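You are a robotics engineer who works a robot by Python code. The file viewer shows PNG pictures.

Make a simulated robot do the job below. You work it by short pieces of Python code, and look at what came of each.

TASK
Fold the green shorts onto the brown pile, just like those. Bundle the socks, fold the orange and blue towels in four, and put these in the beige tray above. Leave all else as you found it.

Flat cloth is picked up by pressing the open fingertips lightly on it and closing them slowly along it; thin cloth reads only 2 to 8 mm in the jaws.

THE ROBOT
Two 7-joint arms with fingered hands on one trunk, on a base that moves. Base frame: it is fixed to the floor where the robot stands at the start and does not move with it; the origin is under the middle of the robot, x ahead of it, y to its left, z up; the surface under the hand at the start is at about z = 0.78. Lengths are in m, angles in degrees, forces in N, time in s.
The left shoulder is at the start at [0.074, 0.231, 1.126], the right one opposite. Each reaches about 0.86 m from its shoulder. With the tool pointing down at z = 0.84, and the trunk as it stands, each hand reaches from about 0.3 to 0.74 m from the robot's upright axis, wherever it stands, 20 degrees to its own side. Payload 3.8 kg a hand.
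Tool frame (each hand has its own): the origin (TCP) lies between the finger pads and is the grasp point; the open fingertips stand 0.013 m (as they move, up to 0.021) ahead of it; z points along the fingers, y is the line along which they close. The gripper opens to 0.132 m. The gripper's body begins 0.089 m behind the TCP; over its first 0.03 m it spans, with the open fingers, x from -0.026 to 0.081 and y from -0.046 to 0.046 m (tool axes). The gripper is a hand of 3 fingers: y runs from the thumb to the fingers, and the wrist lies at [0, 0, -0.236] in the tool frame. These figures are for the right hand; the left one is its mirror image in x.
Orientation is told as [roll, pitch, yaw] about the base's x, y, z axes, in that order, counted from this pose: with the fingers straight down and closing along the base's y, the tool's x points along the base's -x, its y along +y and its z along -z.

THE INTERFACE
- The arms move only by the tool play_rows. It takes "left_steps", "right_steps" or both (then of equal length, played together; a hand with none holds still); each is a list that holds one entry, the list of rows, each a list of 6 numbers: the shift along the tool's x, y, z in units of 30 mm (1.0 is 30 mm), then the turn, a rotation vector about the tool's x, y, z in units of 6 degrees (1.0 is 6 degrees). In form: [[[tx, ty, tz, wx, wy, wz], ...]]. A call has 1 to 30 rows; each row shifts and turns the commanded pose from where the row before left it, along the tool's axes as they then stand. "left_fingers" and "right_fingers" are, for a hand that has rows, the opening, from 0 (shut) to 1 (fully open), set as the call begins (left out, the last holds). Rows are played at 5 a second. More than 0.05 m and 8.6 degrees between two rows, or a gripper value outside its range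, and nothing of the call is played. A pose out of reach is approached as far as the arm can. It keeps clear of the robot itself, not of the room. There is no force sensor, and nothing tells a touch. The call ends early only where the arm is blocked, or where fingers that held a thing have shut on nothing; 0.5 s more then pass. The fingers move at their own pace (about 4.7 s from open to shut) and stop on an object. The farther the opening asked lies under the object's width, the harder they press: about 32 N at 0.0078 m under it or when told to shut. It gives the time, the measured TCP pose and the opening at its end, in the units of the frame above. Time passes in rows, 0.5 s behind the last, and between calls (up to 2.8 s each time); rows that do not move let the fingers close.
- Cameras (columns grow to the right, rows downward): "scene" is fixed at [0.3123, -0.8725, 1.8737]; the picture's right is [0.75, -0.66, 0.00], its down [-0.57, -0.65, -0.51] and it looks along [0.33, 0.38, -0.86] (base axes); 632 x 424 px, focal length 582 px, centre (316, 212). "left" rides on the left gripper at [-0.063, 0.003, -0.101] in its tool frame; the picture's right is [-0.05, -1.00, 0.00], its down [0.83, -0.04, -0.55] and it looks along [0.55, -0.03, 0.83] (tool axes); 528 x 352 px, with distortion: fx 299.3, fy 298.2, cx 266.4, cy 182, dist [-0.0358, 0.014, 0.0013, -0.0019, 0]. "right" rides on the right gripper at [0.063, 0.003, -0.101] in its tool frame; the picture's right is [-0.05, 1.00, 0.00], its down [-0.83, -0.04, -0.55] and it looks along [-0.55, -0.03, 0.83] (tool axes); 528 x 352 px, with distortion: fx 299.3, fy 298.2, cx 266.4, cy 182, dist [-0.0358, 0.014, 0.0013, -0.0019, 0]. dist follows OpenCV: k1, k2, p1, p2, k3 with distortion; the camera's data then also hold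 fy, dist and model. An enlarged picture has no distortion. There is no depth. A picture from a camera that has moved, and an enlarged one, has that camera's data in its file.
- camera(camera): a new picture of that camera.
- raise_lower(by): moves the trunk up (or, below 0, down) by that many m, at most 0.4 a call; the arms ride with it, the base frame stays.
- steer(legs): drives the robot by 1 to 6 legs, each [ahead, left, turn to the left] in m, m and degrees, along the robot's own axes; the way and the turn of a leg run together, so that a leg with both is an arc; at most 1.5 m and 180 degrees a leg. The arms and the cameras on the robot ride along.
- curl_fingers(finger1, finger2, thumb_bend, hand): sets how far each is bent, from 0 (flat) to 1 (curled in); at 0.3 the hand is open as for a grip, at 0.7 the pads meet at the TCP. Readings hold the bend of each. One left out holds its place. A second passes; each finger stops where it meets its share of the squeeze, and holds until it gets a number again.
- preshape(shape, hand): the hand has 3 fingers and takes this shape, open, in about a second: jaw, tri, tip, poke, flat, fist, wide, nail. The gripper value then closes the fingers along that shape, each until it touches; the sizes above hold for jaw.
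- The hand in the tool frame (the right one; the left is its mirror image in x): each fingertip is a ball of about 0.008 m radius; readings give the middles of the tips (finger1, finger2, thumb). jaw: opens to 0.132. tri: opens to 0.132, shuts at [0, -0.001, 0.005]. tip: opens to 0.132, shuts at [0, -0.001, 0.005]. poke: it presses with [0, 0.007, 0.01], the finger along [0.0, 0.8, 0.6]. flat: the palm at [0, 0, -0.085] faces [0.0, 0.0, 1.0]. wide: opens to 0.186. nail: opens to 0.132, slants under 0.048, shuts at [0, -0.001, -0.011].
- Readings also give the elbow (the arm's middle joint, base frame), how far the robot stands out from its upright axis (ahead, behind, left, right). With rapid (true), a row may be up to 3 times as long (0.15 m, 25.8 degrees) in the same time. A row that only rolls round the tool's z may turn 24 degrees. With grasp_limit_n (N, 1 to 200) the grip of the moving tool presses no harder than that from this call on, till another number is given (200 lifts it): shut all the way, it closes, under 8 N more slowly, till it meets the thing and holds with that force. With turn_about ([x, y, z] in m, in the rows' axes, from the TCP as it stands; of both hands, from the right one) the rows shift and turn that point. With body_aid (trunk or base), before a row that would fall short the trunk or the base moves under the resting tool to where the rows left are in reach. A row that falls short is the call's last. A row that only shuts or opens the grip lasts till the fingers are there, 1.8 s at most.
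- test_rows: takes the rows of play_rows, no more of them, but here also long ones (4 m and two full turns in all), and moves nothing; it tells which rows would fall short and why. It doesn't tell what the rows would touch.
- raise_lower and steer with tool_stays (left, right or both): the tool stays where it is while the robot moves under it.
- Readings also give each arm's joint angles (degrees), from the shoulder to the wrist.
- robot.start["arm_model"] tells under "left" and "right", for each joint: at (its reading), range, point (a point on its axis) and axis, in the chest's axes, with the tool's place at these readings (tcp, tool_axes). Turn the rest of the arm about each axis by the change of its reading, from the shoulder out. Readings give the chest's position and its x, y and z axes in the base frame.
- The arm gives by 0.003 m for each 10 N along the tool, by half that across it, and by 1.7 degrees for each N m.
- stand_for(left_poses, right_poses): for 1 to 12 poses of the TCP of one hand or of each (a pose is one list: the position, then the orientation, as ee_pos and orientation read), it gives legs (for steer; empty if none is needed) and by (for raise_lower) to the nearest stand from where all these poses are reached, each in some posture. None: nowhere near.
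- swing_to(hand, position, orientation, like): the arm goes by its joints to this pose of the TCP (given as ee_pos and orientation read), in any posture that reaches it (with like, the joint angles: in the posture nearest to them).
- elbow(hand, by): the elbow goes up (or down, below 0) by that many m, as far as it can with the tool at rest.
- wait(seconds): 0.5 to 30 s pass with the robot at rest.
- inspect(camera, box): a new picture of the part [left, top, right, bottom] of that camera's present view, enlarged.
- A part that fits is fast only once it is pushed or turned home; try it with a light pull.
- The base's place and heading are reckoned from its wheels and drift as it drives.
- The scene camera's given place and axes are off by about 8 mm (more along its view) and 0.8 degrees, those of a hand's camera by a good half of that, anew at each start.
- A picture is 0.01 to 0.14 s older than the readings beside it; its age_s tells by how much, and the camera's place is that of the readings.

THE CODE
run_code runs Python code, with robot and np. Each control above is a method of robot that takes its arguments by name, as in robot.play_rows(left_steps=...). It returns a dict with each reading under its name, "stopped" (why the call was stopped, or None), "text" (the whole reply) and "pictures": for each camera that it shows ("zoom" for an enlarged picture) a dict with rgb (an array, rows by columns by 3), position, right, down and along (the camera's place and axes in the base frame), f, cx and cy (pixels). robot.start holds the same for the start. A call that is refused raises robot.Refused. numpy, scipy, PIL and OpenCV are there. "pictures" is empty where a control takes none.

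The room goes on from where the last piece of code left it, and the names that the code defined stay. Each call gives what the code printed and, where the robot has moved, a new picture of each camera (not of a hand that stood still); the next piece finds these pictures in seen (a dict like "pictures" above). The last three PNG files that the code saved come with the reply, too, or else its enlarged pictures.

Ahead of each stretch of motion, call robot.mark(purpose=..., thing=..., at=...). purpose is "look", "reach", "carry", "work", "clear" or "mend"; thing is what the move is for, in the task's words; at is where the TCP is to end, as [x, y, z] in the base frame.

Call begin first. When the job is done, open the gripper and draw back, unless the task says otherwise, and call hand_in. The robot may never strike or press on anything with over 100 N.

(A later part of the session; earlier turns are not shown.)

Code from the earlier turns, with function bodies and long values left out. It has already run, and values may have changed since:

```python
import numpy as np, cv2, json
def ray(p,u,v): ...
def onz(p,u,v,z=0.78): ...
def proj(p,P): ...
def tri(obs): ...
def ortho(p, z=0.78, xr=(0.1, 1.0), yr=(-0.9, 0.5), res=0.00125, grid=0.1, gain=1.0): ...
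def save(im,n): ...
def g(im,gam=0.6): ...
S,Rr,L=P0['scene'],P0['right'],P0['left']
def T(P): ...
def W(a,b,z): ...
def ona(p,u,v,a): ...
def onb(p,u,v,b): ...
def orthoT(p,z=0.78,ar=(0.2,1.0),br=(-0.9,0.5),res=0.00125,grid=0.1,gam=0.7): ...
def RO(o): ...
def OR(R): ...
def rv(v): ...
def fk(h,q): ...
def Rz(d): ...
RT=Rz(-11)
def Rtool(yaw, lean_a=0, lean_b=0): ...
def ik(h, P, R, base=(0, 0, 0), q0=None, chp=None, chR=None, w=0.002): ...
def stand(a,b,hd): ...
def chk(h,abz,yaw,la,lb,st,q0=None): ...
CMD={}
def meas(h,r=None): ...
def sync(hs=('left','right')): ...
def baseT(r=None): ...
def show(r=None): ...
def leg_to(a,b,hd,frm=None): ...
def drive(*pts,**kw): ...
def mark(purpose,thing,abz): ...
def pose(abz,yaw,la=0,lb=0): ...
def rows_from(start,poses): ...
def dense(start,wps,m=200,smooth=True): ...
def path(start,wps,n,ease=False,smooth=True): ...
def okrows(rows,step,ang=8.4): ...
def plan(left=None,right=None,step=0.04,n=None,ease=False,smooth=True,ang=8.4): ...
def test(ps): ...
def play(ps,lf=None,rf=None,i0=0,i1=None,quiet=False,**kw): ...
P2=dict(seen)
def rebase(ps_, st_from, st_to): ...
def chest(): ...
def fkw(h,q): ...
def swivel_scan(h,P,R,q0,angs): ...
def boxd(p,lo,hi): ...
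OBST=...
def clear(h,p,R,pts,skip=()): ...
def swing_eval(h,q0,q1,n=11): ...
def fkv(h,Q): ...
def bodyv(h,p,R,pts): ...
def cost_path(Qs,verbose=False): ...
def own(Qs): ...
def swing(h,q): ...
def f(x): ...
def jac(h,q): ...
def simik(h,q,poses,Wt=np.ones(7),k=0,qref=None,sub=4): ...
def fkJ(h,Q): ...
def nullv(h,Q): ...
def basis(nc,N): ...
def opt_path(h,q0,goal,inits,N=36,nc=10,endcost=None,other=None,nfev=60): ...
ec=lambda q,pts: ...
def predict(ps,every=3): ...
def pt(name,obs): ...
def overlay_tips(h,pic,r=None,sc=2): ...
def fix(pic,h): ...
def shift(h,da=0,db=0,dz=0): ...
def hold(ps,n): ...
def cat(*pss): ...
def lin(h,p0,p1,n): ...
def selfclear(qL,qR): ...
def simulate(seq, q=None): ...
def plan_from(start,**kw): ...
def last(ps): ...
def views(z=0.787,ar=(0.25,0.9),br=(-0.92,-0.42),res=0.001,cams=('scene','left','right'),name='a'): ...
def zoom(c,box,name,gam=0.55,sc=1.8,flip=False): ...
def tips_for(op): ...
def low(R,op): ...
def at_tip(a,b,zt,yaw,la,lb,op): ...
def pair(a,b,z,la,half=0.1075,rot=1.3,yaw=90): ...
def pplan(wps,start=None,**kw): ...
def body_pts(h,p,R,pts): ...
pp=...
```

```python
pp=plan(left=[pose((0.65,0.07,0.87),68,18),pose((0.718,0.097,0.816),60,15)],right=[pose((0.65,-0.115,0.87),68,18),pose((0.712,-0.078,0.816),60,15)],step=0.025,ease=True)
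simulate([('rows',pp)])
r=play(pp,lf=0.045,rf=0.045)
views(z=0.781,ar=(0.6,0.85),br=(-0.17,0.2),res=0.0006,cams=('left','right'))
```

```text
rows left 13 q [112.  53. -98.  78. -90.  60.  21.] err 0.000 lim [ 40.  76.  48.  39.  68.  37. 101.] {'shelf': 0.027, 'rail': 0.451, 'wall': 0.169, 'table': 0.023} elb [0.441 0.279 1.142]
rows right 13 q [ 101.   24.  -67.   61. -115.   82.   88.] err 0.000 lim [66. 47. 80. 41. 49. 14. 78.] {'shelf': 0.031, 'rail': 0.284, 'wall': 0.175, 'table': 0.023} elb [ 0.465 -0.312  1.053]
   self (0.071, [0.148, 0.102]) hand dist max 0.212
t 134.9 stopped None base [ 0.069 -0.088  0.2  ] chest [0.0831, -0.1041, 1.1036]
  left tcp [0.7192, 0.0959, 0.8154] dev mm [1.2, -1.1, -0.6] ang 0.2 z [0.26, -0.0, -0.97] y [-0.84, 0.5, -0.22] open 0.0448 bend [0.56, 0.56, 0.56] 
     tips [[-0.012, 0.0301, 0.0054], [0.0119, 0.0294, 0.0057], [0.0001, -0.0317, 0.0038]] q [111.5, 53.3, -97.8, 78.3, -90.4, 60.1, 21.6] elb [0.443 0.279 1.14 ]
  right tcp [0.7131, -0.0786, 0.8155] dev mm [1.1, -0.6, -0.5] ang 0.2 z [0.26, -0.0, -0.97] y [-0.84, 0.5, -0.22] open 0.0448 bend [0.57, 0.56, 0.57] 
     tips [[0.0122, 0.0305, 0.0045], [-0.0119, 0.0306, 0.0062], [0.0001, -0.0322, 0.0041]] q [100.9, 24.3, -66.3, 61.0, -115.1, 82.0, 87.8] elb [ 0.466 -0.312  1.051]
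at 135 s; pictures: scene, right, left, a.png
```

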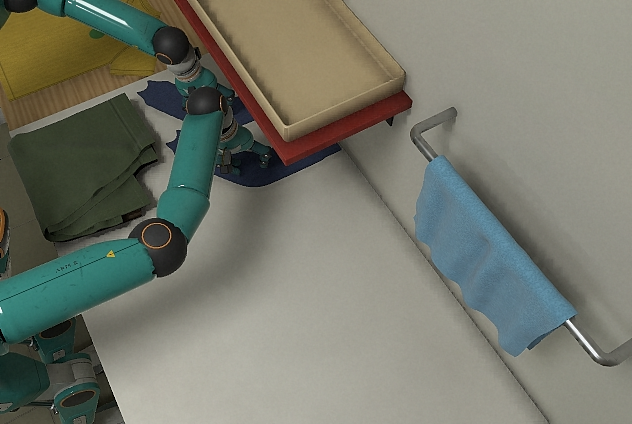

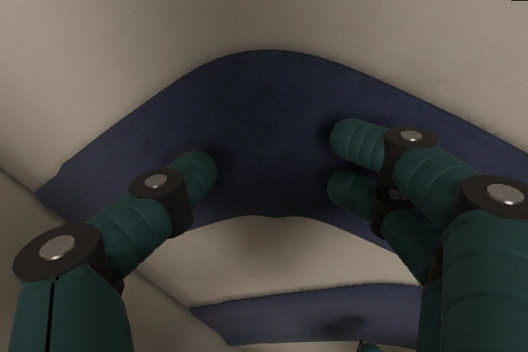

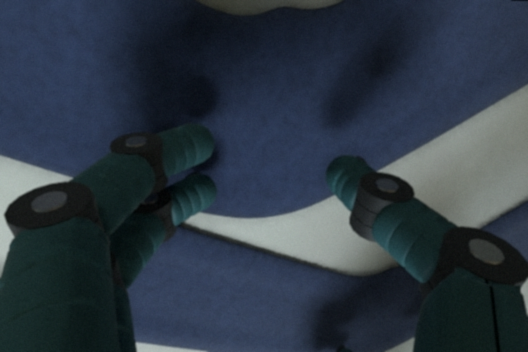

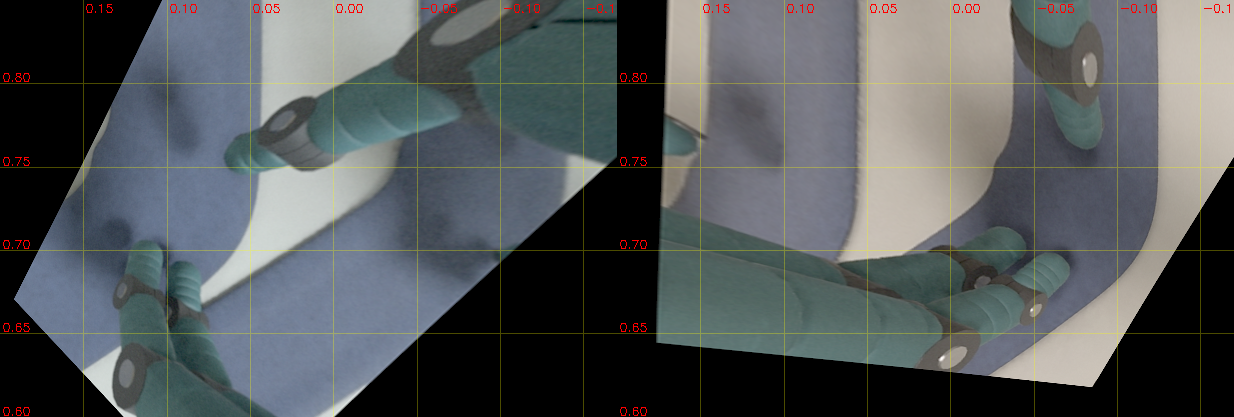

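```python
def Rp(yaw,tilt=0,roll=0):
    # tilt: fingers point toward the thumb side, about the tool's x; roll: about the closing axis
    return Rtool(yaw)@rv([np.radians(tilt),0,0])@rv([0,np.radians(roll),0])
print(T(Rp(90,20)[:,2]),T(Rp(90,0,20)[:,2]),T(Rp(90)[:,0]))
def P_(abz,yaw,tilt=0,roll=0): return (W(*abz),Rp(yaw,tilt,roll))
mark('reach','socks',(0.72,-0.076,0.793))
pp=plan(left=[P_((0.7225,0.093,0.803),61,2),P_((0.7225,0.093,0.7945),61,-1)],right=[P_((0.7195,-0.076,0.801),61,2),P_((0.7195,-0.076,0.7925),61,-1)],step=0.006,ease=True,ang=4)
simulate([('rows',pp)])
r=play(pp)
```

```text
[ 0.342 -0.    -0.94 ] [-0.    -0.342 -0.94 ] [-0. -1.  0.]
rows left 7 q [108.  40. -94.  50. -75.  75.   2.] err 0.000 lim [ 59.  63.  50.  48.  75.  40. 152.] {'shelf': 0.012, 'rail': 0.458, 'wall': 0.15, 'table': 0.002} elb [0.464 0.215 1.104]
rows right 7 q [126. -23. -57.   2. -96.  77.  23.] err 0.341 lim [44.  0. 81.  0. 50. 30. 86.] {'shelf': 0.015, 'rail': 0.302, 'wall': 0.156, 'table': 0.005} elb [ 0.339 -0.059  1.115]
   self (-0.063, [0.129, -0.032]) hand dist max 0.174
t 136.8 stopped None base [ 0.069 -0.088  0.2  ] chest [0.0824, -0.1038, 1.105]
  left tcp [0.7241, 0.0912, 0.7965] dev mm [1.6, -1.8, 2.0] ang 0.2 z [-0.01, 0.01, -1.0] y [-0.87, 0.48, 0.01] open 0.0444 bend [0.57, 0.57, 0.57] 
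     tips [[-0.012, 0.0301, 0.0054], [0.0119, 0.0294, 0.0057], [0.0001, -0.0307, 0.0037]] q [108.0, 39.5, -94.0, 48.9, -75.6, 75.4, 1.6] elb [0.464 0.212 1.104]
  right tcp [0.7187, -0.0788, 0.7972] dev mm [-0.8, -2.8, 4.7] ang 2.0 z [0.02, -0.01, -1.0] y [-0.87, 0.49, -0.02] open 0.0448 bend [0.57, 0.56, 0.57] 
     tips [[0.0122, 0.0305, 0.0045], [-0.0119, 0.0306, 0.0062], [0.0001, -0.0322, 0.0041]] q [109.5, 4.0, -68.6, 9.7, -99.1, 82.7, 57.6] elb [ 0.442 -0.191  1.072]
at 137 s; pictures: scene, right, left
```

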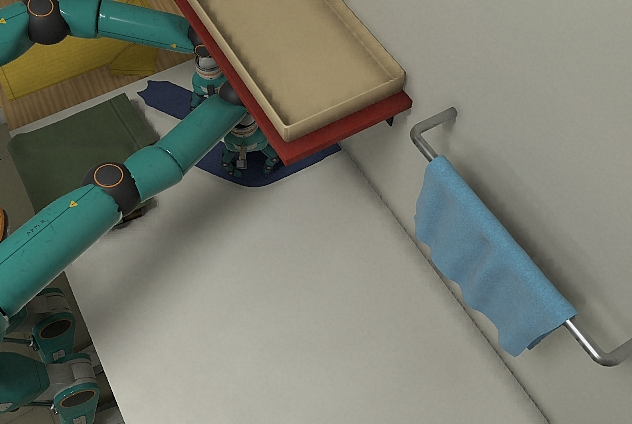

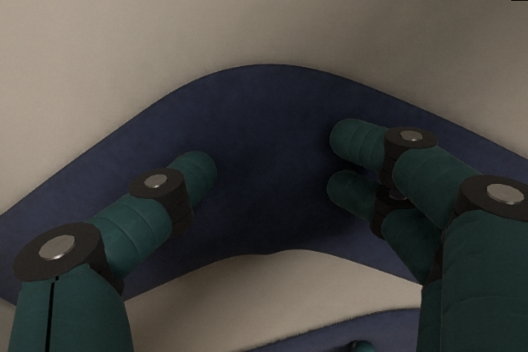

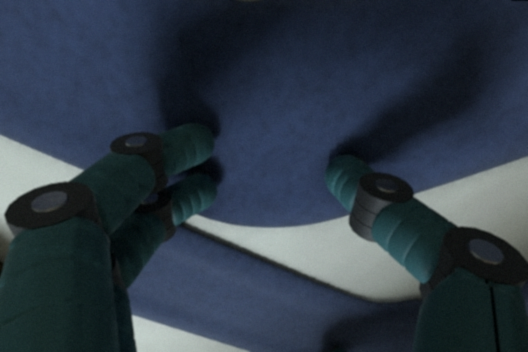

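```python
pp=plan(right=[P_((0.719,-0.076,0.7930),61,-0.5,-7)],n=3)
test(pp)
r=play(pp)
```

```text
3 rows: every row is in reach
right fingertips at the last pose, as now bent (base frame): [[0.66, -0.203, 0.79], [0.675, -0.185, 0.793], [0.715, -0.234, 0.795]]
t 137.9 stopped None base [ 0.069 -0.088  0.2  ] chest [0.0826, -0.1038, 1.1046]
  left tcp [0.7237, 0.0916, 0.7963] dev mm [1.2, -1.4, 1.8] ang 0.2 z [-0.01, 0.01, -1.0] y [-0.87, 0.48, 0.01] open 0.0458 bend [0.57, 0.56, 0.56] 
     tips [[-0.012, 0.0301, 0.0054], [0.0119, 0.0294, 0.0057], [-0.0001, -0.0317, 0.0038]] q [108.1, 39.7, -94.0, 49.2, -75.6, 75.4, 1.8] elb [0.464 0.213 1.104]
  right tcp [0.7184, -0.0787, 0.7974] dev mm [-0.6, -2.7, 4.4] ang 2.1 z [0.08, 0.09, -0.99] y [-0.87, 0.49, -0.03] open 0.0448 bend [0.57, 0.56, 0.57] 
     tips [[0.0122, 0.0305, 0.0045], [-0.0119, 0.0306, 0.0062], [0.0001, -0.0322, 0.0041]] q [101.9, 19.4, -64.6, 42.5, -103.5, 80.4, 72.6] elb [ 0.464 -0.284  1.051]
at 138 s; pictures: scene, right
```

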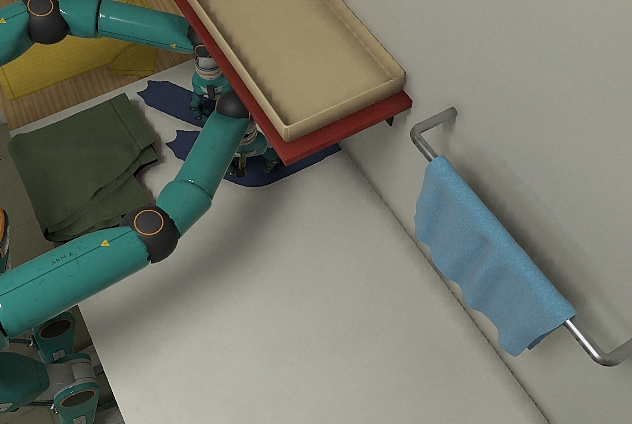

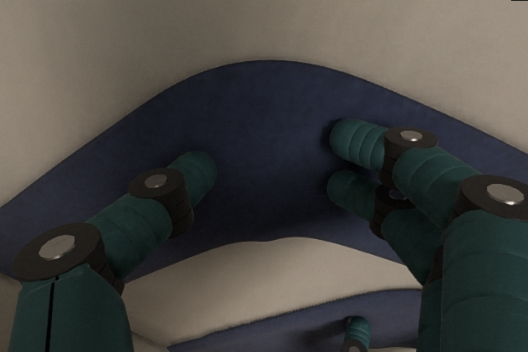

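```python
sync(['right'])
pp=plan(right=[P_((0.719,-0.076,0.7930),61,-0.5,-7)],n=2)
test(pp)
r=play(pp)
```

```text
2 rows: every row is in reach
right fingertips at the last pose, as now bent (base frame): [[0.661, -0.201, 0.787], [0.676, -0.182, 0.79], [0.716, -0.231, 0.789]]
t 139.1 stopped None base [ 0.07  -0.088  0.2  ] chest [0.0823, -0.1039, 1.1047]
  left tcp [0.7236, 0.0915, 0.7968] dev mm [1.1, -1.5, 2.3] ang 0.3 z [-0.01, 0.01, -1.0] y [-0.87, 0.48, 0.01] open 0.0448 bend [0.56, 0.56, 0.57] 
     tips [[-0.0116, 0.031, 0.0051], [0.0119, 0.0294, 0.0057], [-0.0001, -0.0317, 0.0038]] q [108.1, 39.8, -94.0, 49.4, -75.6, 75.3, 1.8] elb [0.464 0.213 1.105]
  right tcp [0.7193, -0.0756, 0.7944] dev mm [0.3, 0.4, 1.4] ang 0.3 z [0.05, 0.11, -0.99] y [-0.88, 0.48, 0.01] open 0.0444 bend [0.57, 0.56, 0.57] 
     tips [[0.0122, 0.0305, 0.0045], [-0.0119, 0.0306, 0.0062], [0.0001, -0.0322, 0.0041]] q [102.5, 17.3, -63.8, 37.2, -102.0, 80.6, 68.8] elb [ 0.462 -0.272  1.052]
at 139 s; pictures: scene
```

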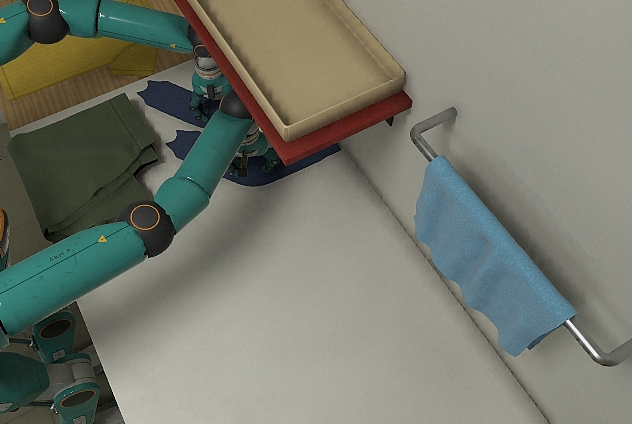

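```python
mark('work','socks',(0.719,-0.076,0.793))
pp=hold({'left':[CMD['left']],'right':[shift('right',dz=-0.0006)]},9)
r=play(pp,lf=0,rf=0)
def Rs(la,roll=30,yaw=90): return RT@rv([0,-np.radians(la),0])@RT.T@Rp(yaw,0,roll)
def PS(abz,la,roll=30,yaw=90): return (W(*abz),Rs(la,roll,yaw))
s1=plan(left=[PS((0.70,0.10,0.81),12,0,63),PS((0.65,0.11,0.87),20,5,70),PS((0.62,0.10,0.96),15,18,80),PS((0.60,0.06,1.05),10,28,90)],
        right=[PS((0.697,-0.08,0.81),12,-5,63),PS((0.65,-0.09,0.87),20,2,70),PS((0.62,-0.14,0.96),15,16,80),PS((0.61,-0.24,1.03),12,28,90)],step=0.022,ease=True)
simulate([('rows',s1)]); test(s1)
```

```text
t 143.9 stopped None base [ 0.069 -0.088  0.2  ] chest [0.0822, -0.1038, 1.1047]
  left tcp [0.7234, 0.0915, 0.797] dev mm [0.9, -1.5, 2.5] ang 0.1 z [-0.01, 0.01, -1.0] y [-0.87, 0.48, 0.02] open 0.0 bend [0.71, 0.71, 0.7] 
     tips [[-0.0121, 0.0046, 0.0063], [0.0117, 0.005, 0.0064], [-0.0001, -0.0074, 0.0037]] q [108.2, 39.6, -94.1, 49.1, -75.6, 75.6, 1.7] elb [0.464 0.213 1.105]
  right tcp [0.7189, -0.0745, 0.7942] dev mm [-0.1, 1.5, 1.8] ang 0.3 z [0.05, 0.11, -0.99] y [-0.88, 0.48, 0.01] open 0.0 bend [0.71, 0.71, 0.7] 
     tips [[0.0127, 0.0076, 0.0047], [-0.0122, 0.0047, 0.0059], [-0.0003, -0.0052, 0.0042]] q [102.5, 17.1, -63.8, 37.0, -101.9, 80.5, 68.7] elb [ 0.462 -0.271  1.052]
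rows left 23 q [125.  79. -83. 101. -58.  67.  44.] err 0.000 lim [ 45.  65.  49.  40.  69.  42. 128.] {'shelf': 0.018, 'rail': 0.461, 'wall': 0.152, 'table': 0.002} elb [0.348 0.376 1.225]
rows right 23 q [125.  48. -78.  92. -94. 115.  69.] err 0.002 lim [45. 42. 69. 40. 50.  0. 77.] {'shelf': 0.03, 'rail': 0.259, 'wall': 0.16, 'table': 0.0} elb [ 0.446 -0.402  1.212]
   self (0.085, [0.132, 0.091]) hand dist max 0.301
23 rows: every row is in reach
left fingertips at the last pose, as now bent (base frame): [[0.6, -0.048, 1.038], [0.594, -0.069, 1.049], [0.608, -0.06, 1.047]]
right fingertips at the last pose, as now bent (base frame): [[0.544, -0.363, 1.03], [0.554, -0.344, 1.019], [0.559, -0.355, 1.028]]
at 144 s; pictures: scene, right, left
```

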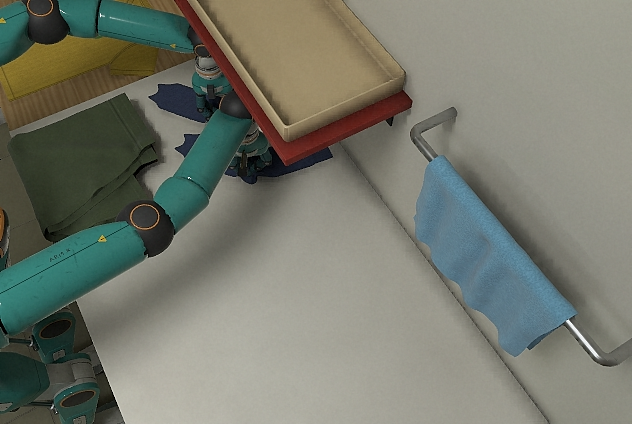

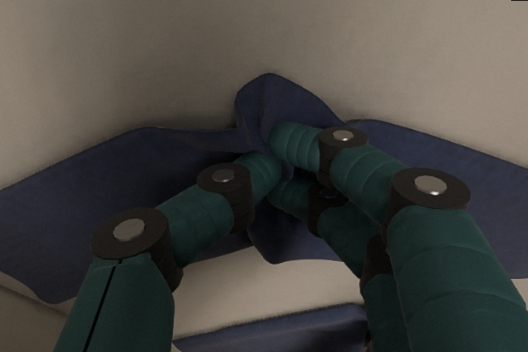

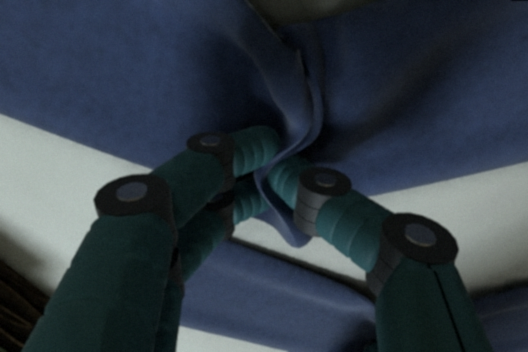

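```python
mark('carry','socks',(0.45,-0.24,0.81))
s1=plan(left=[PS((0.70,0.10,0.81),12,0,63),PS((0.65,0.11,0.87),20,5,70),PS((0.62,0.10,0.96),15,18,80),PS((0.60,0.06,1.05),10,28,90)],
        right=[PS((0.697,-0.08,0.81),12,-5,63),PS((0.65,-0.09,0.87),20,2,70),PS((0.625,-0.14,0.96),20,12,80),PS((0.62,-0.26,1.02),20,20,90)],step=0.022,ease=True)
simulate([('rows',s1)])
r=play(s1)
za=zoom('scene',[100,30,340,260],'a',gam=0.5)
```

```text
rows left 25 q [125.  79. -83. 101. -58.  67.  44.] err 0.000 lim [ 45.  64.  49.  40.  69.  41. 128.] {'shelf': 0.018, 'rail': 0.46, 'wall': 0.152, 'table': 0.002} elb [0.348 0.376 1.225]
rows right 25 q [ 116.   56.  -68.  102. -102.  111.   71.] err 0.000 lim [54. 42. 77. 40. 50.  4. 77.] {'shelf': 0.03, 'rail': 0.241, 'wall': 0.16, 'table': -0.0} elb [ 0.435 -0.454  1.183]
   self (0.085, [0.132, 0.09]) hand dist max 0.322
t 149.5 stopped None base [ 0.07  -0.088  0.2  ] chest [0.0834, -0.1039, 1.1036]
  left tcp [0.6017, 0.0587, 1.0497] dev mm [1.7, -1.3, -0.3] ang 0.2 z [0.15, -0.47, -0.87] y [-0.99, -0.0, -0.17] open 0.0 bend [0.71, 0.71, 0.7] 
     tips [[-0.0121, 0.0046, 0.0063], [0.0115, 0.004, 0.0048], [-0.0001, -0.0074, 0.0037]] q [126.5, 79.1, -85.8, 100.8, -57.2, 66.1, 44.0] elb [0.349 0.375 1.229]
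  right tcp [0.621, -0.2601, 1.0189] dev mm [1.0, -0.1, -1.1] ang 0.2 z [0.32, -0.34, -0.88] y [-0.94, -0.0, -0.34] open 0.0 bend [0.71, 0.71, 0.7] 
     tips [[0.0119, 0.0056, 0.0047], [-0.0122, 0.0047, 0.0059], [-0.0003, -0.0052, 0.0042]] q [125.9, 58.1, -82.0, 102.4, -96.0, 101.9, 72.4] elb [ 0.423 -0.453  1.223]
at 150 s; pictures: scene, right, left, a.png
```

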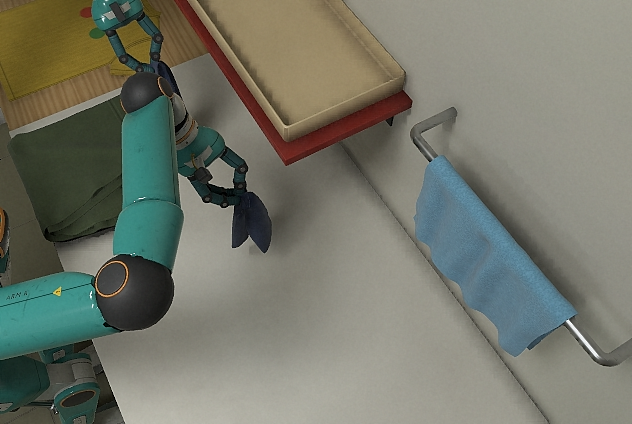

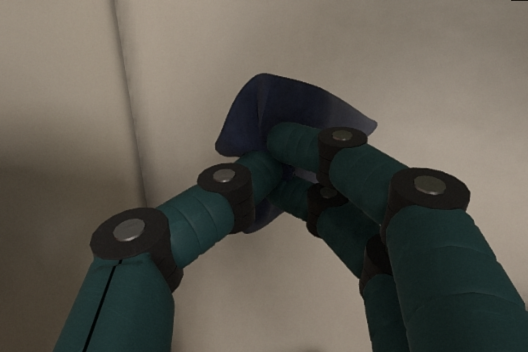

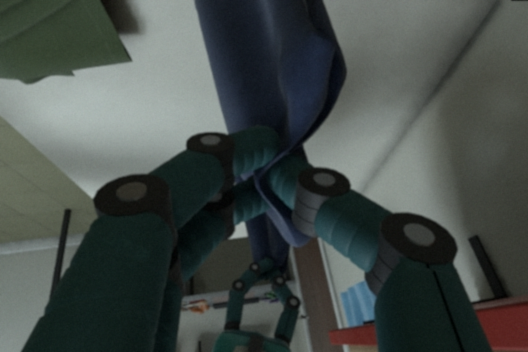

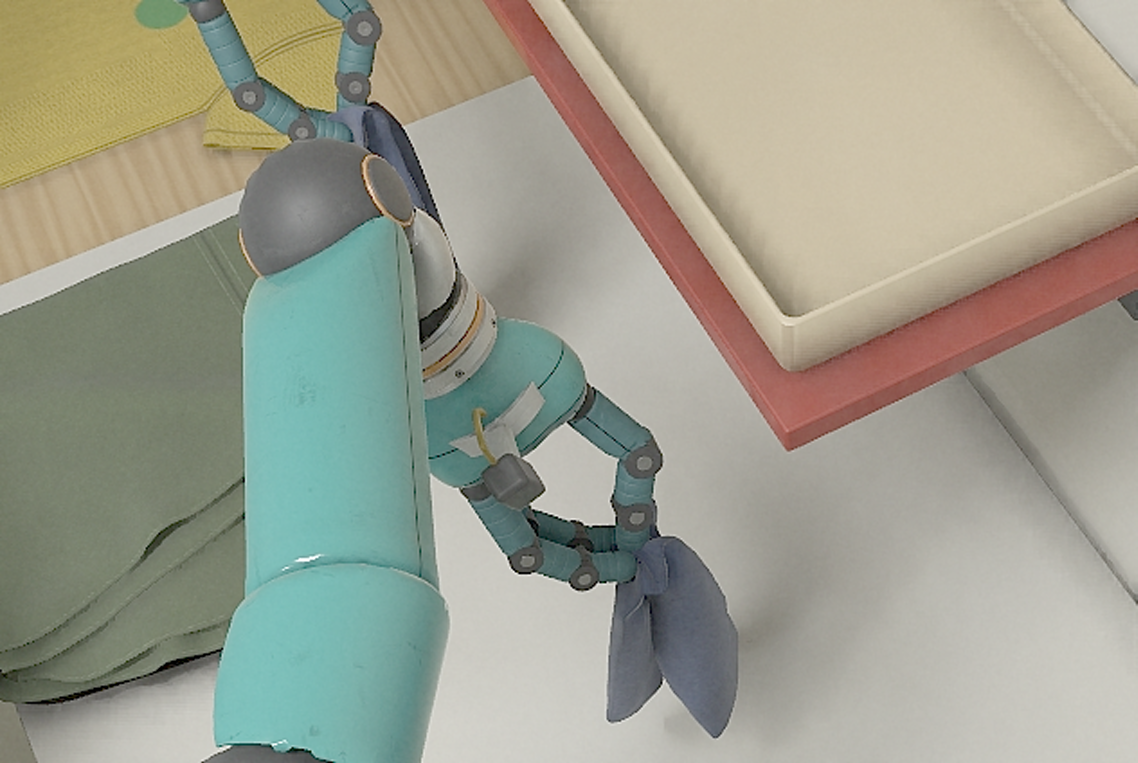

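```python
r=drive((-0.05,-0.17,0))
lay=lambda b:[PS((0.635,b,1.015),32,20),PS((0.585,b,0.965),36,20),PS((0.50,b,0.885),42,18),PS((0.42,b,0.815),46,14)]
pp=plan(right=lay(-0.235),left=[PS((0.52,0.06,1.05),18,26)],step=0.02,ease=True)
simulate([('rows',pp)]); test(pp)
P,R=pp['right'][-1]
print('knuckles z',[round(float((P+R@np.array(v))[2]-0.012),3) for v in[(0.012,0.022,-0.02),(-0.012,0.022,-0.02),(0.012,0.04,-0.045),(-0.012,0.04,-0.045),(-0.012,0.04,-0.09)]])
```

```text
[[-0.11970147026543981, -0.08184784374016921, -0.1999999999999993]]
t 153.3 stopped None base [-0.047 -0.169  0.1  ] chest [-0.0495, -0.1607, 1.1037]
  left tcp [0.4822, -0.0232, 1.0502] dev mm [0.0, 0.0, 0.0] ang 0.0 z [0.15, -0.47, -0.87] y [-0.98, 0.0, -0.17] open 0.0 bend [0.71, 0.71, 0.7] 
     tips [[-0.0121, 0.0046, 0.0063], [0.0115, 0.004, 0.0048], [-0.0001, -0.0074, 0.0037]] q [126.5, 79.1, -85.8, 100.8, -57.2, 66.1, 44.0] elb [0.231 0.293 1.229]
  right tcp [0.5012, -0.342, 1.0193] dev mm [0.0, 0.0, 0.0] ang 0.0 z [0.32, -0.34, -0.88] y [-0.94, -0.0, -0.34] open 0.0 bend [0.71, 0.71, 0.7] 
     tips [[0.0119, 0.0056, 0.0047], [-0.0122, 0.0047, 0.0059], [-0.0003, -0.0052, 0.0042]] q [125.9, 58.1, -81.9, 102.4, -96.0, 101.9, 72.4] elb [ 0.304 -0.534  1.223]
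rows left 40 q [123.  86. -86.  96. -60.  65.  31.] err 0.000 lim [ 44.  61.  61.  43. 104.  49. 128.] {'shelf': 0.132, 'rail': 0.502, 'wall': 0.364, 'table': 0.257} elb [0.201 0.32  1.219]
rows right 40 q [ 109.   34. -101.  123. -138.  103.  125.] err 0.000 lim [43. 55. 46. 21. 26. 12. 47.] {'shelf': 0.036, 'rail': 0.251, 'wall': 0.264, 'table': 0.018} elb [ 0.35  -0.434  1.096]
   self (0.123, [0.175, 0.1]) hand dist max 0.390
40 rows: every row is in reach
left fingertips at the last pose, as now bent (base frame): [[0.512, -0.046, 1.038], [0.506, -0.067, 1.049], [0.52, -0.058, 1.048]]
right fingertips at the last pose, as now bent (base frame): [[0.43, -0.336, 0.871], [0.442, -0.315, 0.867], [0.442, -0.327, 0.877]]
knuckles z [0.803, 0.799, 0.807, 0.803, 0.833]
at 154 s; pictures: scene, right, left
```

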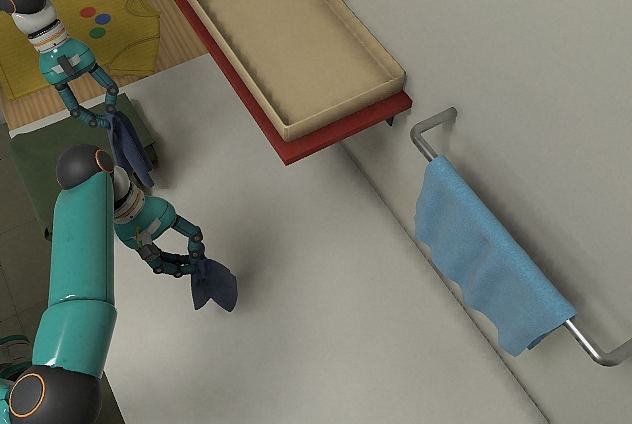

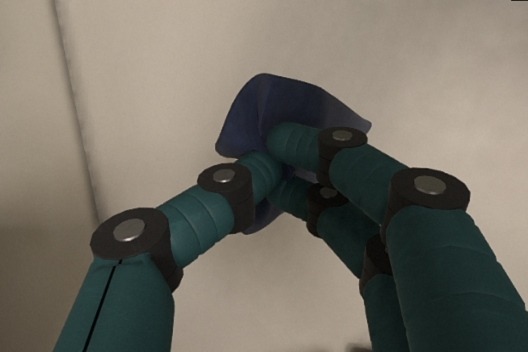

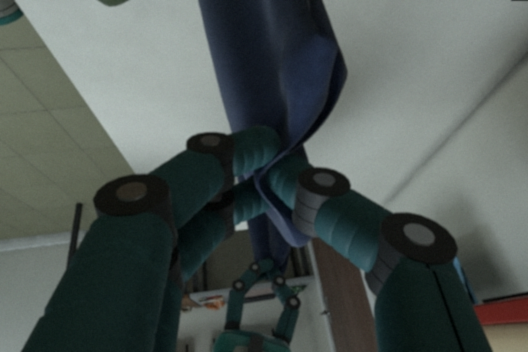

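```python
z=zoom('left',[170,270,320,352],'a',gam=0.6,flip=True)
```

```text
at 157 s; pictures: a.png
```

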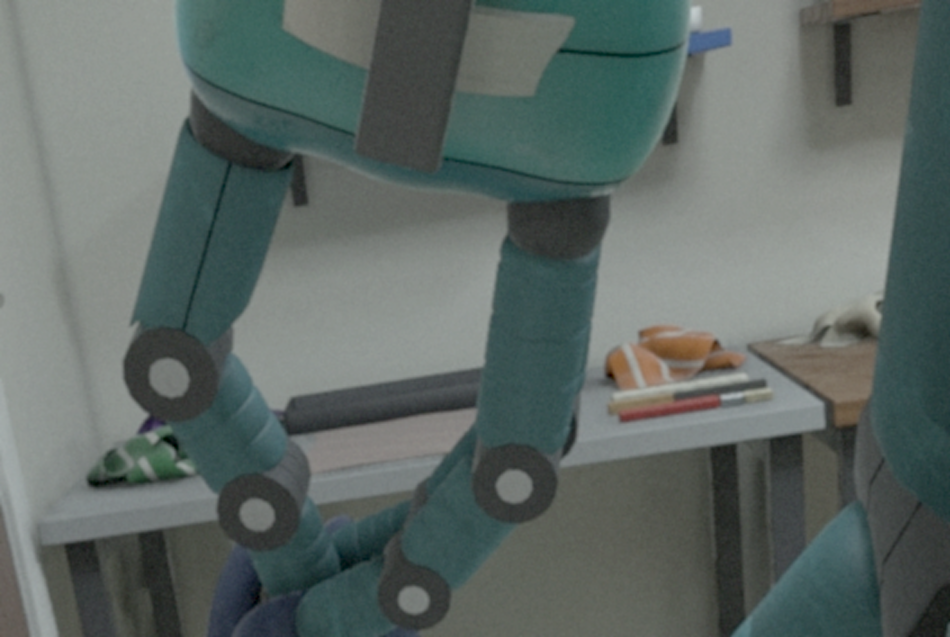

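```python
pp=plan(right=lay(-0.235),left=[PS((0.52,0.06,1.05),18,26)],step=0.028,ease=True)
print(len(pp['right']))
r=play(pp)
za=zoom('scene',[80,130,320,330],'a',gam=0.5)
```

```text
27
t 163.4 stopped None base [-0.047 -0.169  0.1  ] chest [-0.0487, -0.1607, 1.103]
  left tcp [0.5197, 0.0609, 1.0493] dev mm [-0.3, 0.9, -0.7] ang 0.2 z [0.28, -0.44, -0.86] y [-0.95, 0.0, -0.31] open 0.0 bend [0.71, 0.71, 0.7] 
     tips [[-0.0121, 0.0046, 0.0063], [0.0117, 0.005, 0.0045], [-0.0001, -0.0074, 0.0037]] q [122.6, 86.2, -84.4, 96.5, -60.2, 65.9, 31.1] elb [0.203 0.321 1.216]
  right tcp [0.4209, -0.2351, 0.8152] dev mm [0.9, -0.1, 0.2] ang 0.2 z [0.7, -0.24, -0.68] y [-0.7, 0.0, -0.72] open 0.0 bend [0.71, 0.71, 0.7] 
     tips [[0.012, 0.0074, 0.0054], [-0.0122, 0.0047, 0.0059], [-0.0003, -0.0052, 0.0042]] q [114.1, 32.8, -105.4, 123.3, -135.4, 99.6, 128.9] elb [ 0.352 -0.422  1.119]
at 164 s; pictures: scene, right, left, a.png
```

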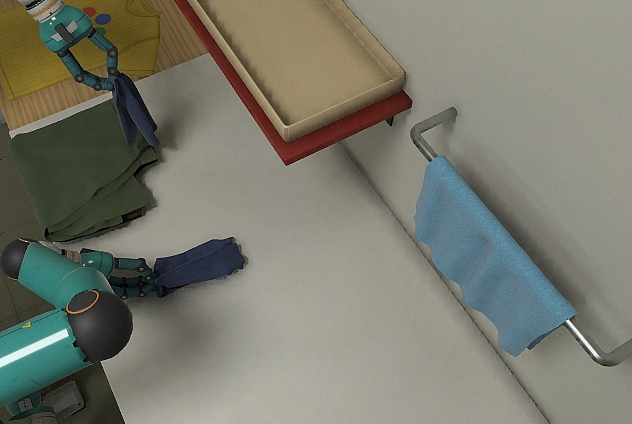

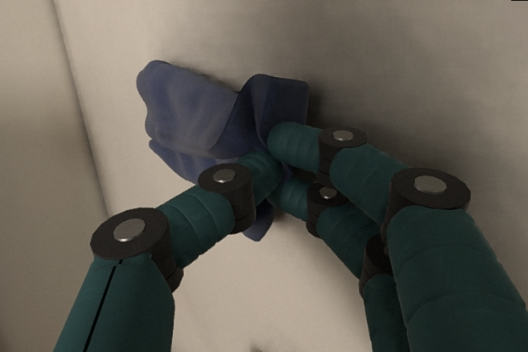

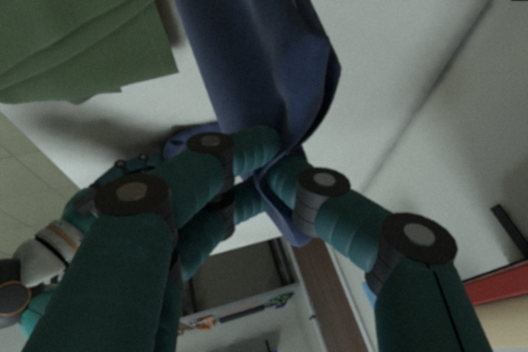

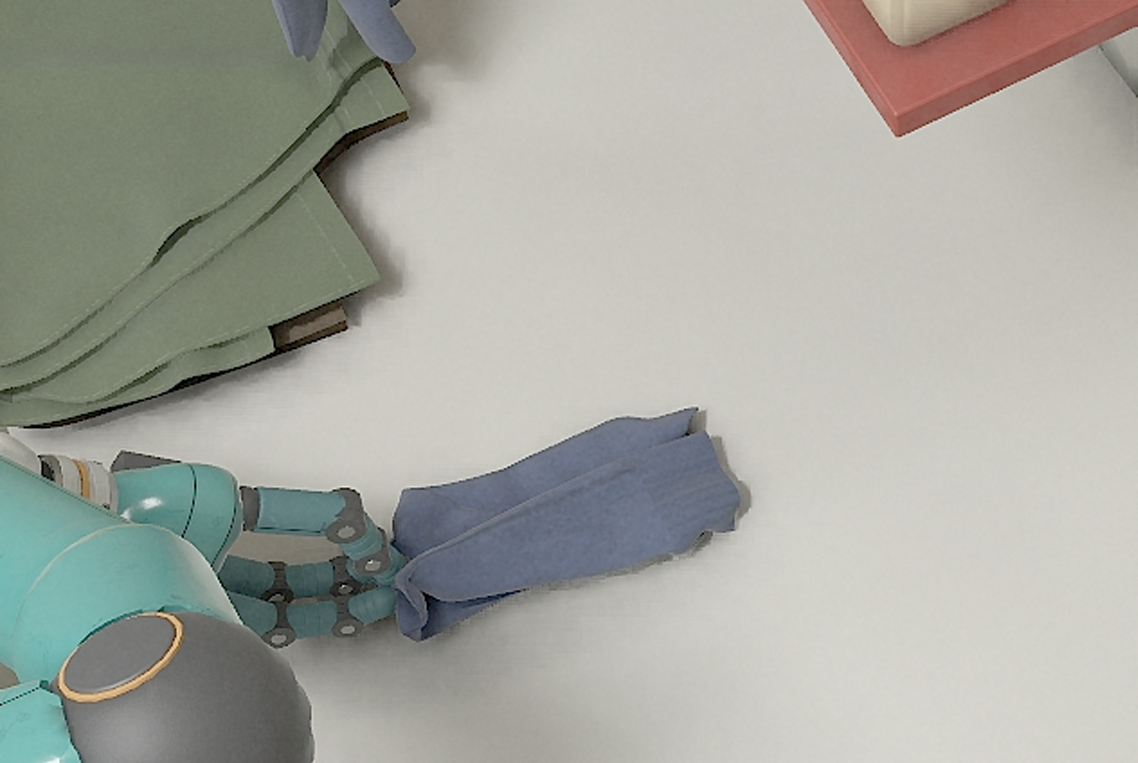

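```python
mark('clear','socks',(0.48,-0.48,0.93))
c1=plan(right=[PS((0.418,-0.235,0.819),44,13)],n=3)
c2=plan_from(last(c1),right=[PS((0.39,-0.24,0.835),34,10),PS((0.39,-0.33,0.89),18,4),PS((0.49,-0.48,0.93),0,0)],step=0.035)
pr_=cat(c1,c2); n=len(pr_['right'])
pl_=plan(left=[PS((0.60,-0.05,1.05),26,24),PS((0.635,-0.17,1.035),31,21)],n=n,ease=True)
pp={**pr_,**pl_}
simulate([('rows',pp)]); test(pp)
r=play(pp,rf=0.06)
zs=robot.inspect(camera='scene',box=[120,180,300,330])['pictures']['zoom']
save(np.hstack([orthoT(zs,z=0.785,ar=(0.35,0.7),br=(-0.35,-0.1),res=0.0006,grid=0.05,gam=0.5),orthoT(fix(robot.camera(camera='right')['pictures']['right'],'right'),z=0.785,ar=(0.35,0.7),br=(-0.35,-0.1),res=0.0006,grid=0.05,gam=0.5)]),'a')
```

```text
rows left 16 q [129.  47. -91.  76. -82.  53.  53.] err 0.000 lim [ 41.  62.  56.  48.  82.  50. 119.] {'shelf': 0.031, 'rail': 0.301, 'wall': 0.263, 'table': 0.242} elb [0.325 0.14  1.225]
rows right 16 q [117.  79. -91.  93. -75.  83.  37.] err 0.000 lim [50. 56. 42. 10. 29. 16. 43.] {'shelf': 0.219, 'rail': 0.301, 'wall': 0.378, 'table': 0.02} elb [ 0.237 -0.636  1.194]
   self (0.25, [0.131, 0.085]) hand dist max 0.386
16 rows: every row is in reach
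left fingertips at the last pose, as now bent (base frame): [[0.594, -0.279, 1.024], [0.585, -0.299, 1.032], [0.599, -0.29, 1.035]]
right fingertips at the last pose, as now bent (base frame): [[0.381, -0.575, 0.925], [0.389, -0.552, 0.924], [0.395, -0.566, 0.926]]
t 167.2 stopped None base [-0.047 -0.169  0.1  ] chest [-0.0489, -0.1607, 1.1036]
  left tcp [0.6355, -0.1698, 1.0353] dev mm [0.5, 0.2, 0.3] ang 0.3 z [0.48, -0.36, -0.8] y [-0.86, -0.0, -0.51] open 0.0 bend [0.71, 0.71, 0.7] 
     tips [[-0.0121, 0.0046, 0.0063], [0.0117, 0.005, 0.0045], [-0.0001, -0.0074, 0.0037]] q [129.5, 47.1, -92.0, 75.6, -80.8, 52.1, 53.0] elb [0.323 0.14  1.228]
  right tcp [0.4905, -0.4802, 0.9303] dev mm [0.5, -0.2, 0.3] ang 0.3 z [-0.0, 0.0, -1.0] y [-1.0, -0.0, 0.0] open 0.0605 bend [0.52, 0.52, 0.52] 
     tips [[0.0124, 0.0383, 0.0048], [-0.0124, 0.0382, 0.0048], [0.0, -0.0392, 0.0032]] q [116.6, 79.1, -90.5, 92.5, -75.1, 83.4, 37.0] elb [ 0.237 -0.637  1.194]
at 168 s; pictures: scene, right, left, a.png
```

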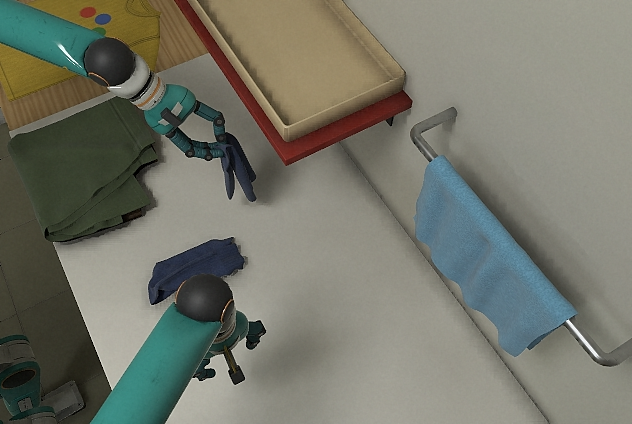

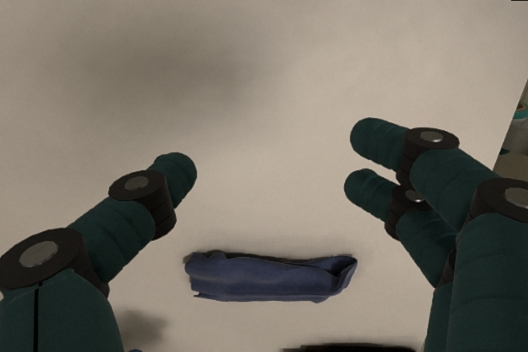

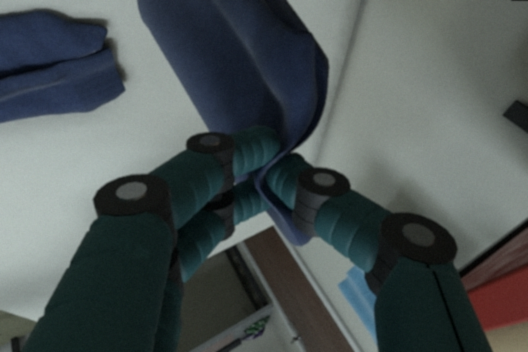

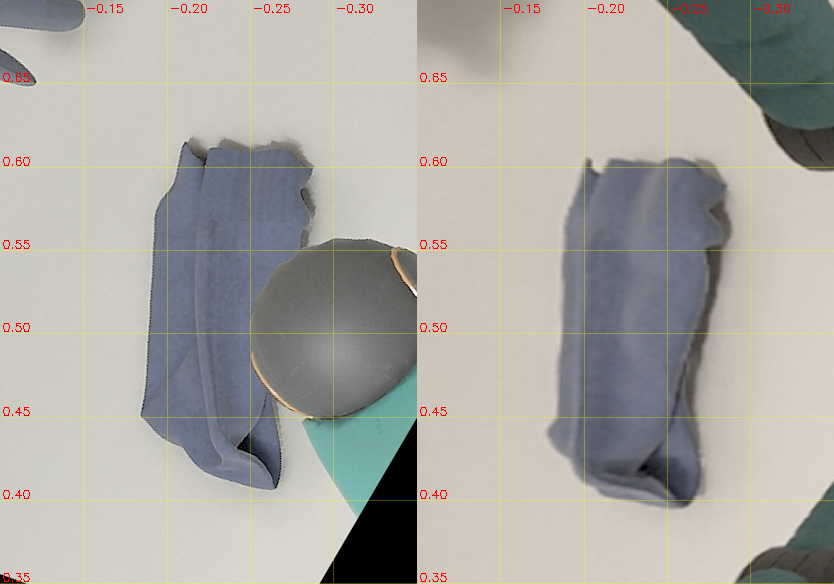

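```python
lp=fix(seen['left'],'left'); print(T(onz(lp,105,25,0.79)),T(onz(lp,123,90,0.785)))
mark('carry','socks',(0.425,-0.24,0.83))
pp=plan(left=[PS((0.615,-0.25,1.015),32,22),PS((0.575,-0.258,0.975),36,22),PS((0.50,-0.25,0.897),42,20),PS((0.428,-0.24,0.83),46,16)],step=0.022,ease=True)
simulate([('rows',pp)]); test(pp)
r=play(pp)
za=zoom('scene',[110,180,300,330],'a',gam=0.5); zb=zoom('right',[150,200,400,352],'b',gam=0.5,flip=True)
```

```text
[ 0.611 -0.218  0.79 ] [ 0.604 -0.29   0.785]
rows left 23 q [ 119.   30. -107.  120. -150.   73.  131.] err 0.000 lim [38. 53. 40. 24. 14. 42. 41.] {'shelf': 0.031, 'rail': 0.26, 'wall': 0.263, 'table': 0.033} elb [0.351 0.065 1.144]
rows right 23 q [117.  79. -91.  93. -75.  83.  37.] err 0.000 lim [ 53.  68.  56.  51.  89.  32. 135.] {'shelf': 0.219, 'rail': 0.301, 'wall': 0.378, 'table': 0.137} elb [ 0.237 -0.637  1.194]
   self (0.175, [0.103, 0.178]) hand dist max 0.348
23 rows: every row is in reach
left fingertips at the last pose, as now bent (base frame): [[0.38, -0.308, 0.82], [0.37, -0.329, 0.825], [0.383, -0.319, 0.832]]
t 173.2 stopped None base [-0.047 -0.169  0.1  ] chest [-0.0489, -0.1607, 1.1036]
  left tcp [0.4278, -0.2399, 0.8301] dev mm [-0.2, 0.1, 0.1] ang 0.1 z [0.69, -0.27, -0.67] y [-0.7, 0.0, -0.72] open 0.0 bend [0.71, 0.71, 0.7] 
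     tips [[-0.0121, 0.0046, 0.0063], [0.0117, 0.005, 0.0045], [-0.0001, -0.0074, 0.0037]] q [119.4, 29.9, -106.8, 120.2, -149.9, 73.1, 131.6] elb [0.351 0.064 1.145]
  right tcp [0.4907, -0.4802, 0.9304] dev mm [0.7, -0.2, 0.4] ang 0.1 z [0.0, -0.0, -1.0] y [-1.0, 0.0, -0.0] open 0.0605 bend [0.52, 0.52, 0.52] 
     tips [[0.0124, 0.0383, 0.0048], [-0.0124, 0.0382, 0.0048], [0.0, -0.0392, 0.0032]] q [116.7, 79.2, -90.6, 92.7, -75.3, 83.3, 37.2] elb [ 0.237 -0.637  1.194]
at 173 s; pictures: scene, left, a.png, b.png
```

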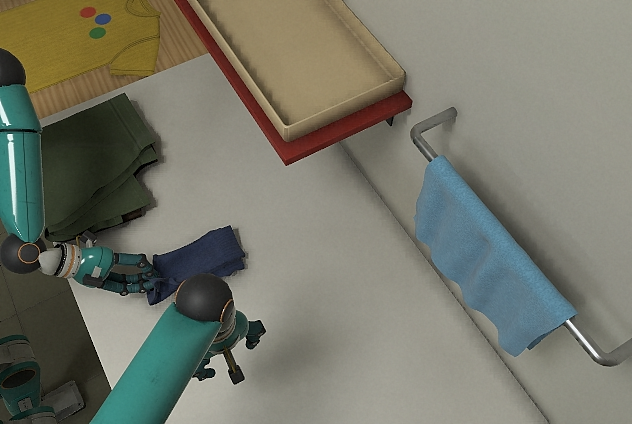

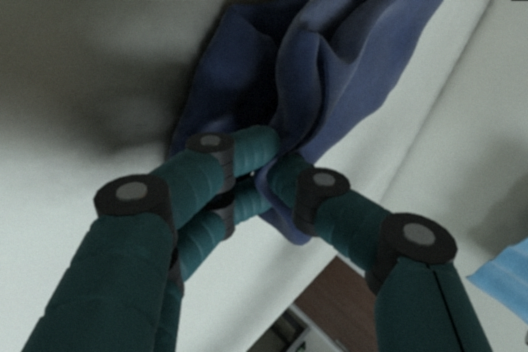

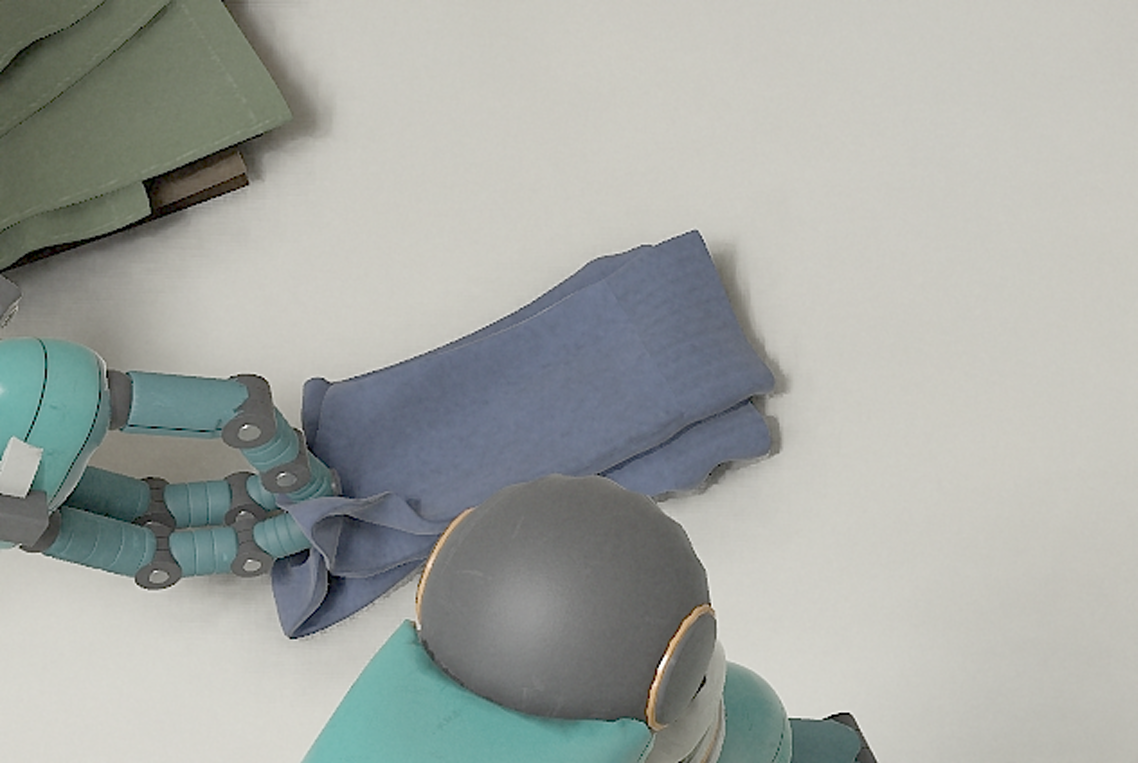

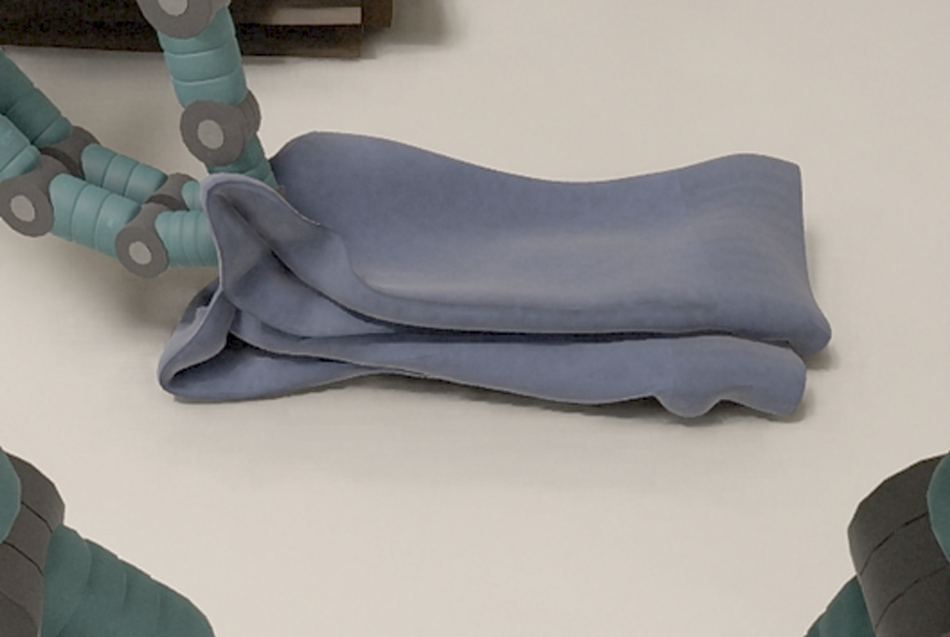

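```python
pp=plan(left=[PS((0.420,-0.249,0.826),45,15)],n=2); r=play(pp,quiet=True)
mark('reach','socks',(0.508,-0.243,0.80))
c1=plan(left=[PS((0.419,-0.249,0.830),43,14)],n=3)
c2=plan_from(last(c1),left=[PS((0.392,-0.248,0.85),32,10),PS((0.42,-0.245,0.885),18,5),PS((0.508,-0.243,0.86),0,0)],step=0.025)
pp=cat(c1,c2); simulate([('rows',pp)])
r=play(pp,lf=0.062)
views(z=0.79,ar=(0.35,0.7),br=(-0.35,-0.1),res=0.0006,cams=('left','right'))
```

```text
rows left 16 q [119.  20. -89.  58. -78.  81.  62.] err 0.000 lim [43. 43. 42. 25. 18. 34. 41.] {'shelf': 0.148, 'rail': 0.328, 'wall': 0.36, 'table': 0.032} elb [0.346 0.005 1.139]
rows right 16 q [117.  79. -91.  93. -75.  83.  37.] err 0.000 lim [ 53.  68.  56.  51.  89.  32. 135.] {'shelf': 0.219, 'rail': 0.301, 'wall': 0.378, 'table': 0.137} elb [ 0.237 -0.637  1.194]
   self (0.136, [0.081, 0.178]) hand dist max 0.265
t 177.9 stopped None base [-0.047 -0.169  0.1  ] chest [-0.0488, -0.1608, 1.1033]
  left tcp [0.5079, -0.2432, 0.8593] dev mm [-0.1, -0.2, -0.7] ang 0.4 z [-0.01, 0.0, -1.0] y [-1.0, 0.0, 0.01] open 0.0619 bend [0.51, 0.51, 0.51] 
     tips [[-0.0117, 0.0384, 0.0052], [0.0119, 0.0395, 0.0061], [0.0001, -0.0396, 0.0041]] q [119.6, 19.4, -89.3, 57.5, -76.9, 80.7, 61.7] elb [0.346 0.004 1.138]
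  right tcp [0.4907, -0.4802, 0.9303] dev mm [0.7, -0.2, 0.3] ang 0.1 z [0.0, 0.0, -1.0] y [-1.0, 0.0, 0.0] open 0.0605 bend [0.52, 0.52, 0.52] 
     tips [[0.0124, 0.0383, 0.0048], [-0.0124, 0.0382, 0.0048], [0.0, -0.0392, 0.0032]] q [116.7, 79.2, -90.6, 92.7, -75.3, 83.3, 37.2] elb [ 0.237 -0.637  1.194]
at 178 s; pictures: scene, left, a.png
```

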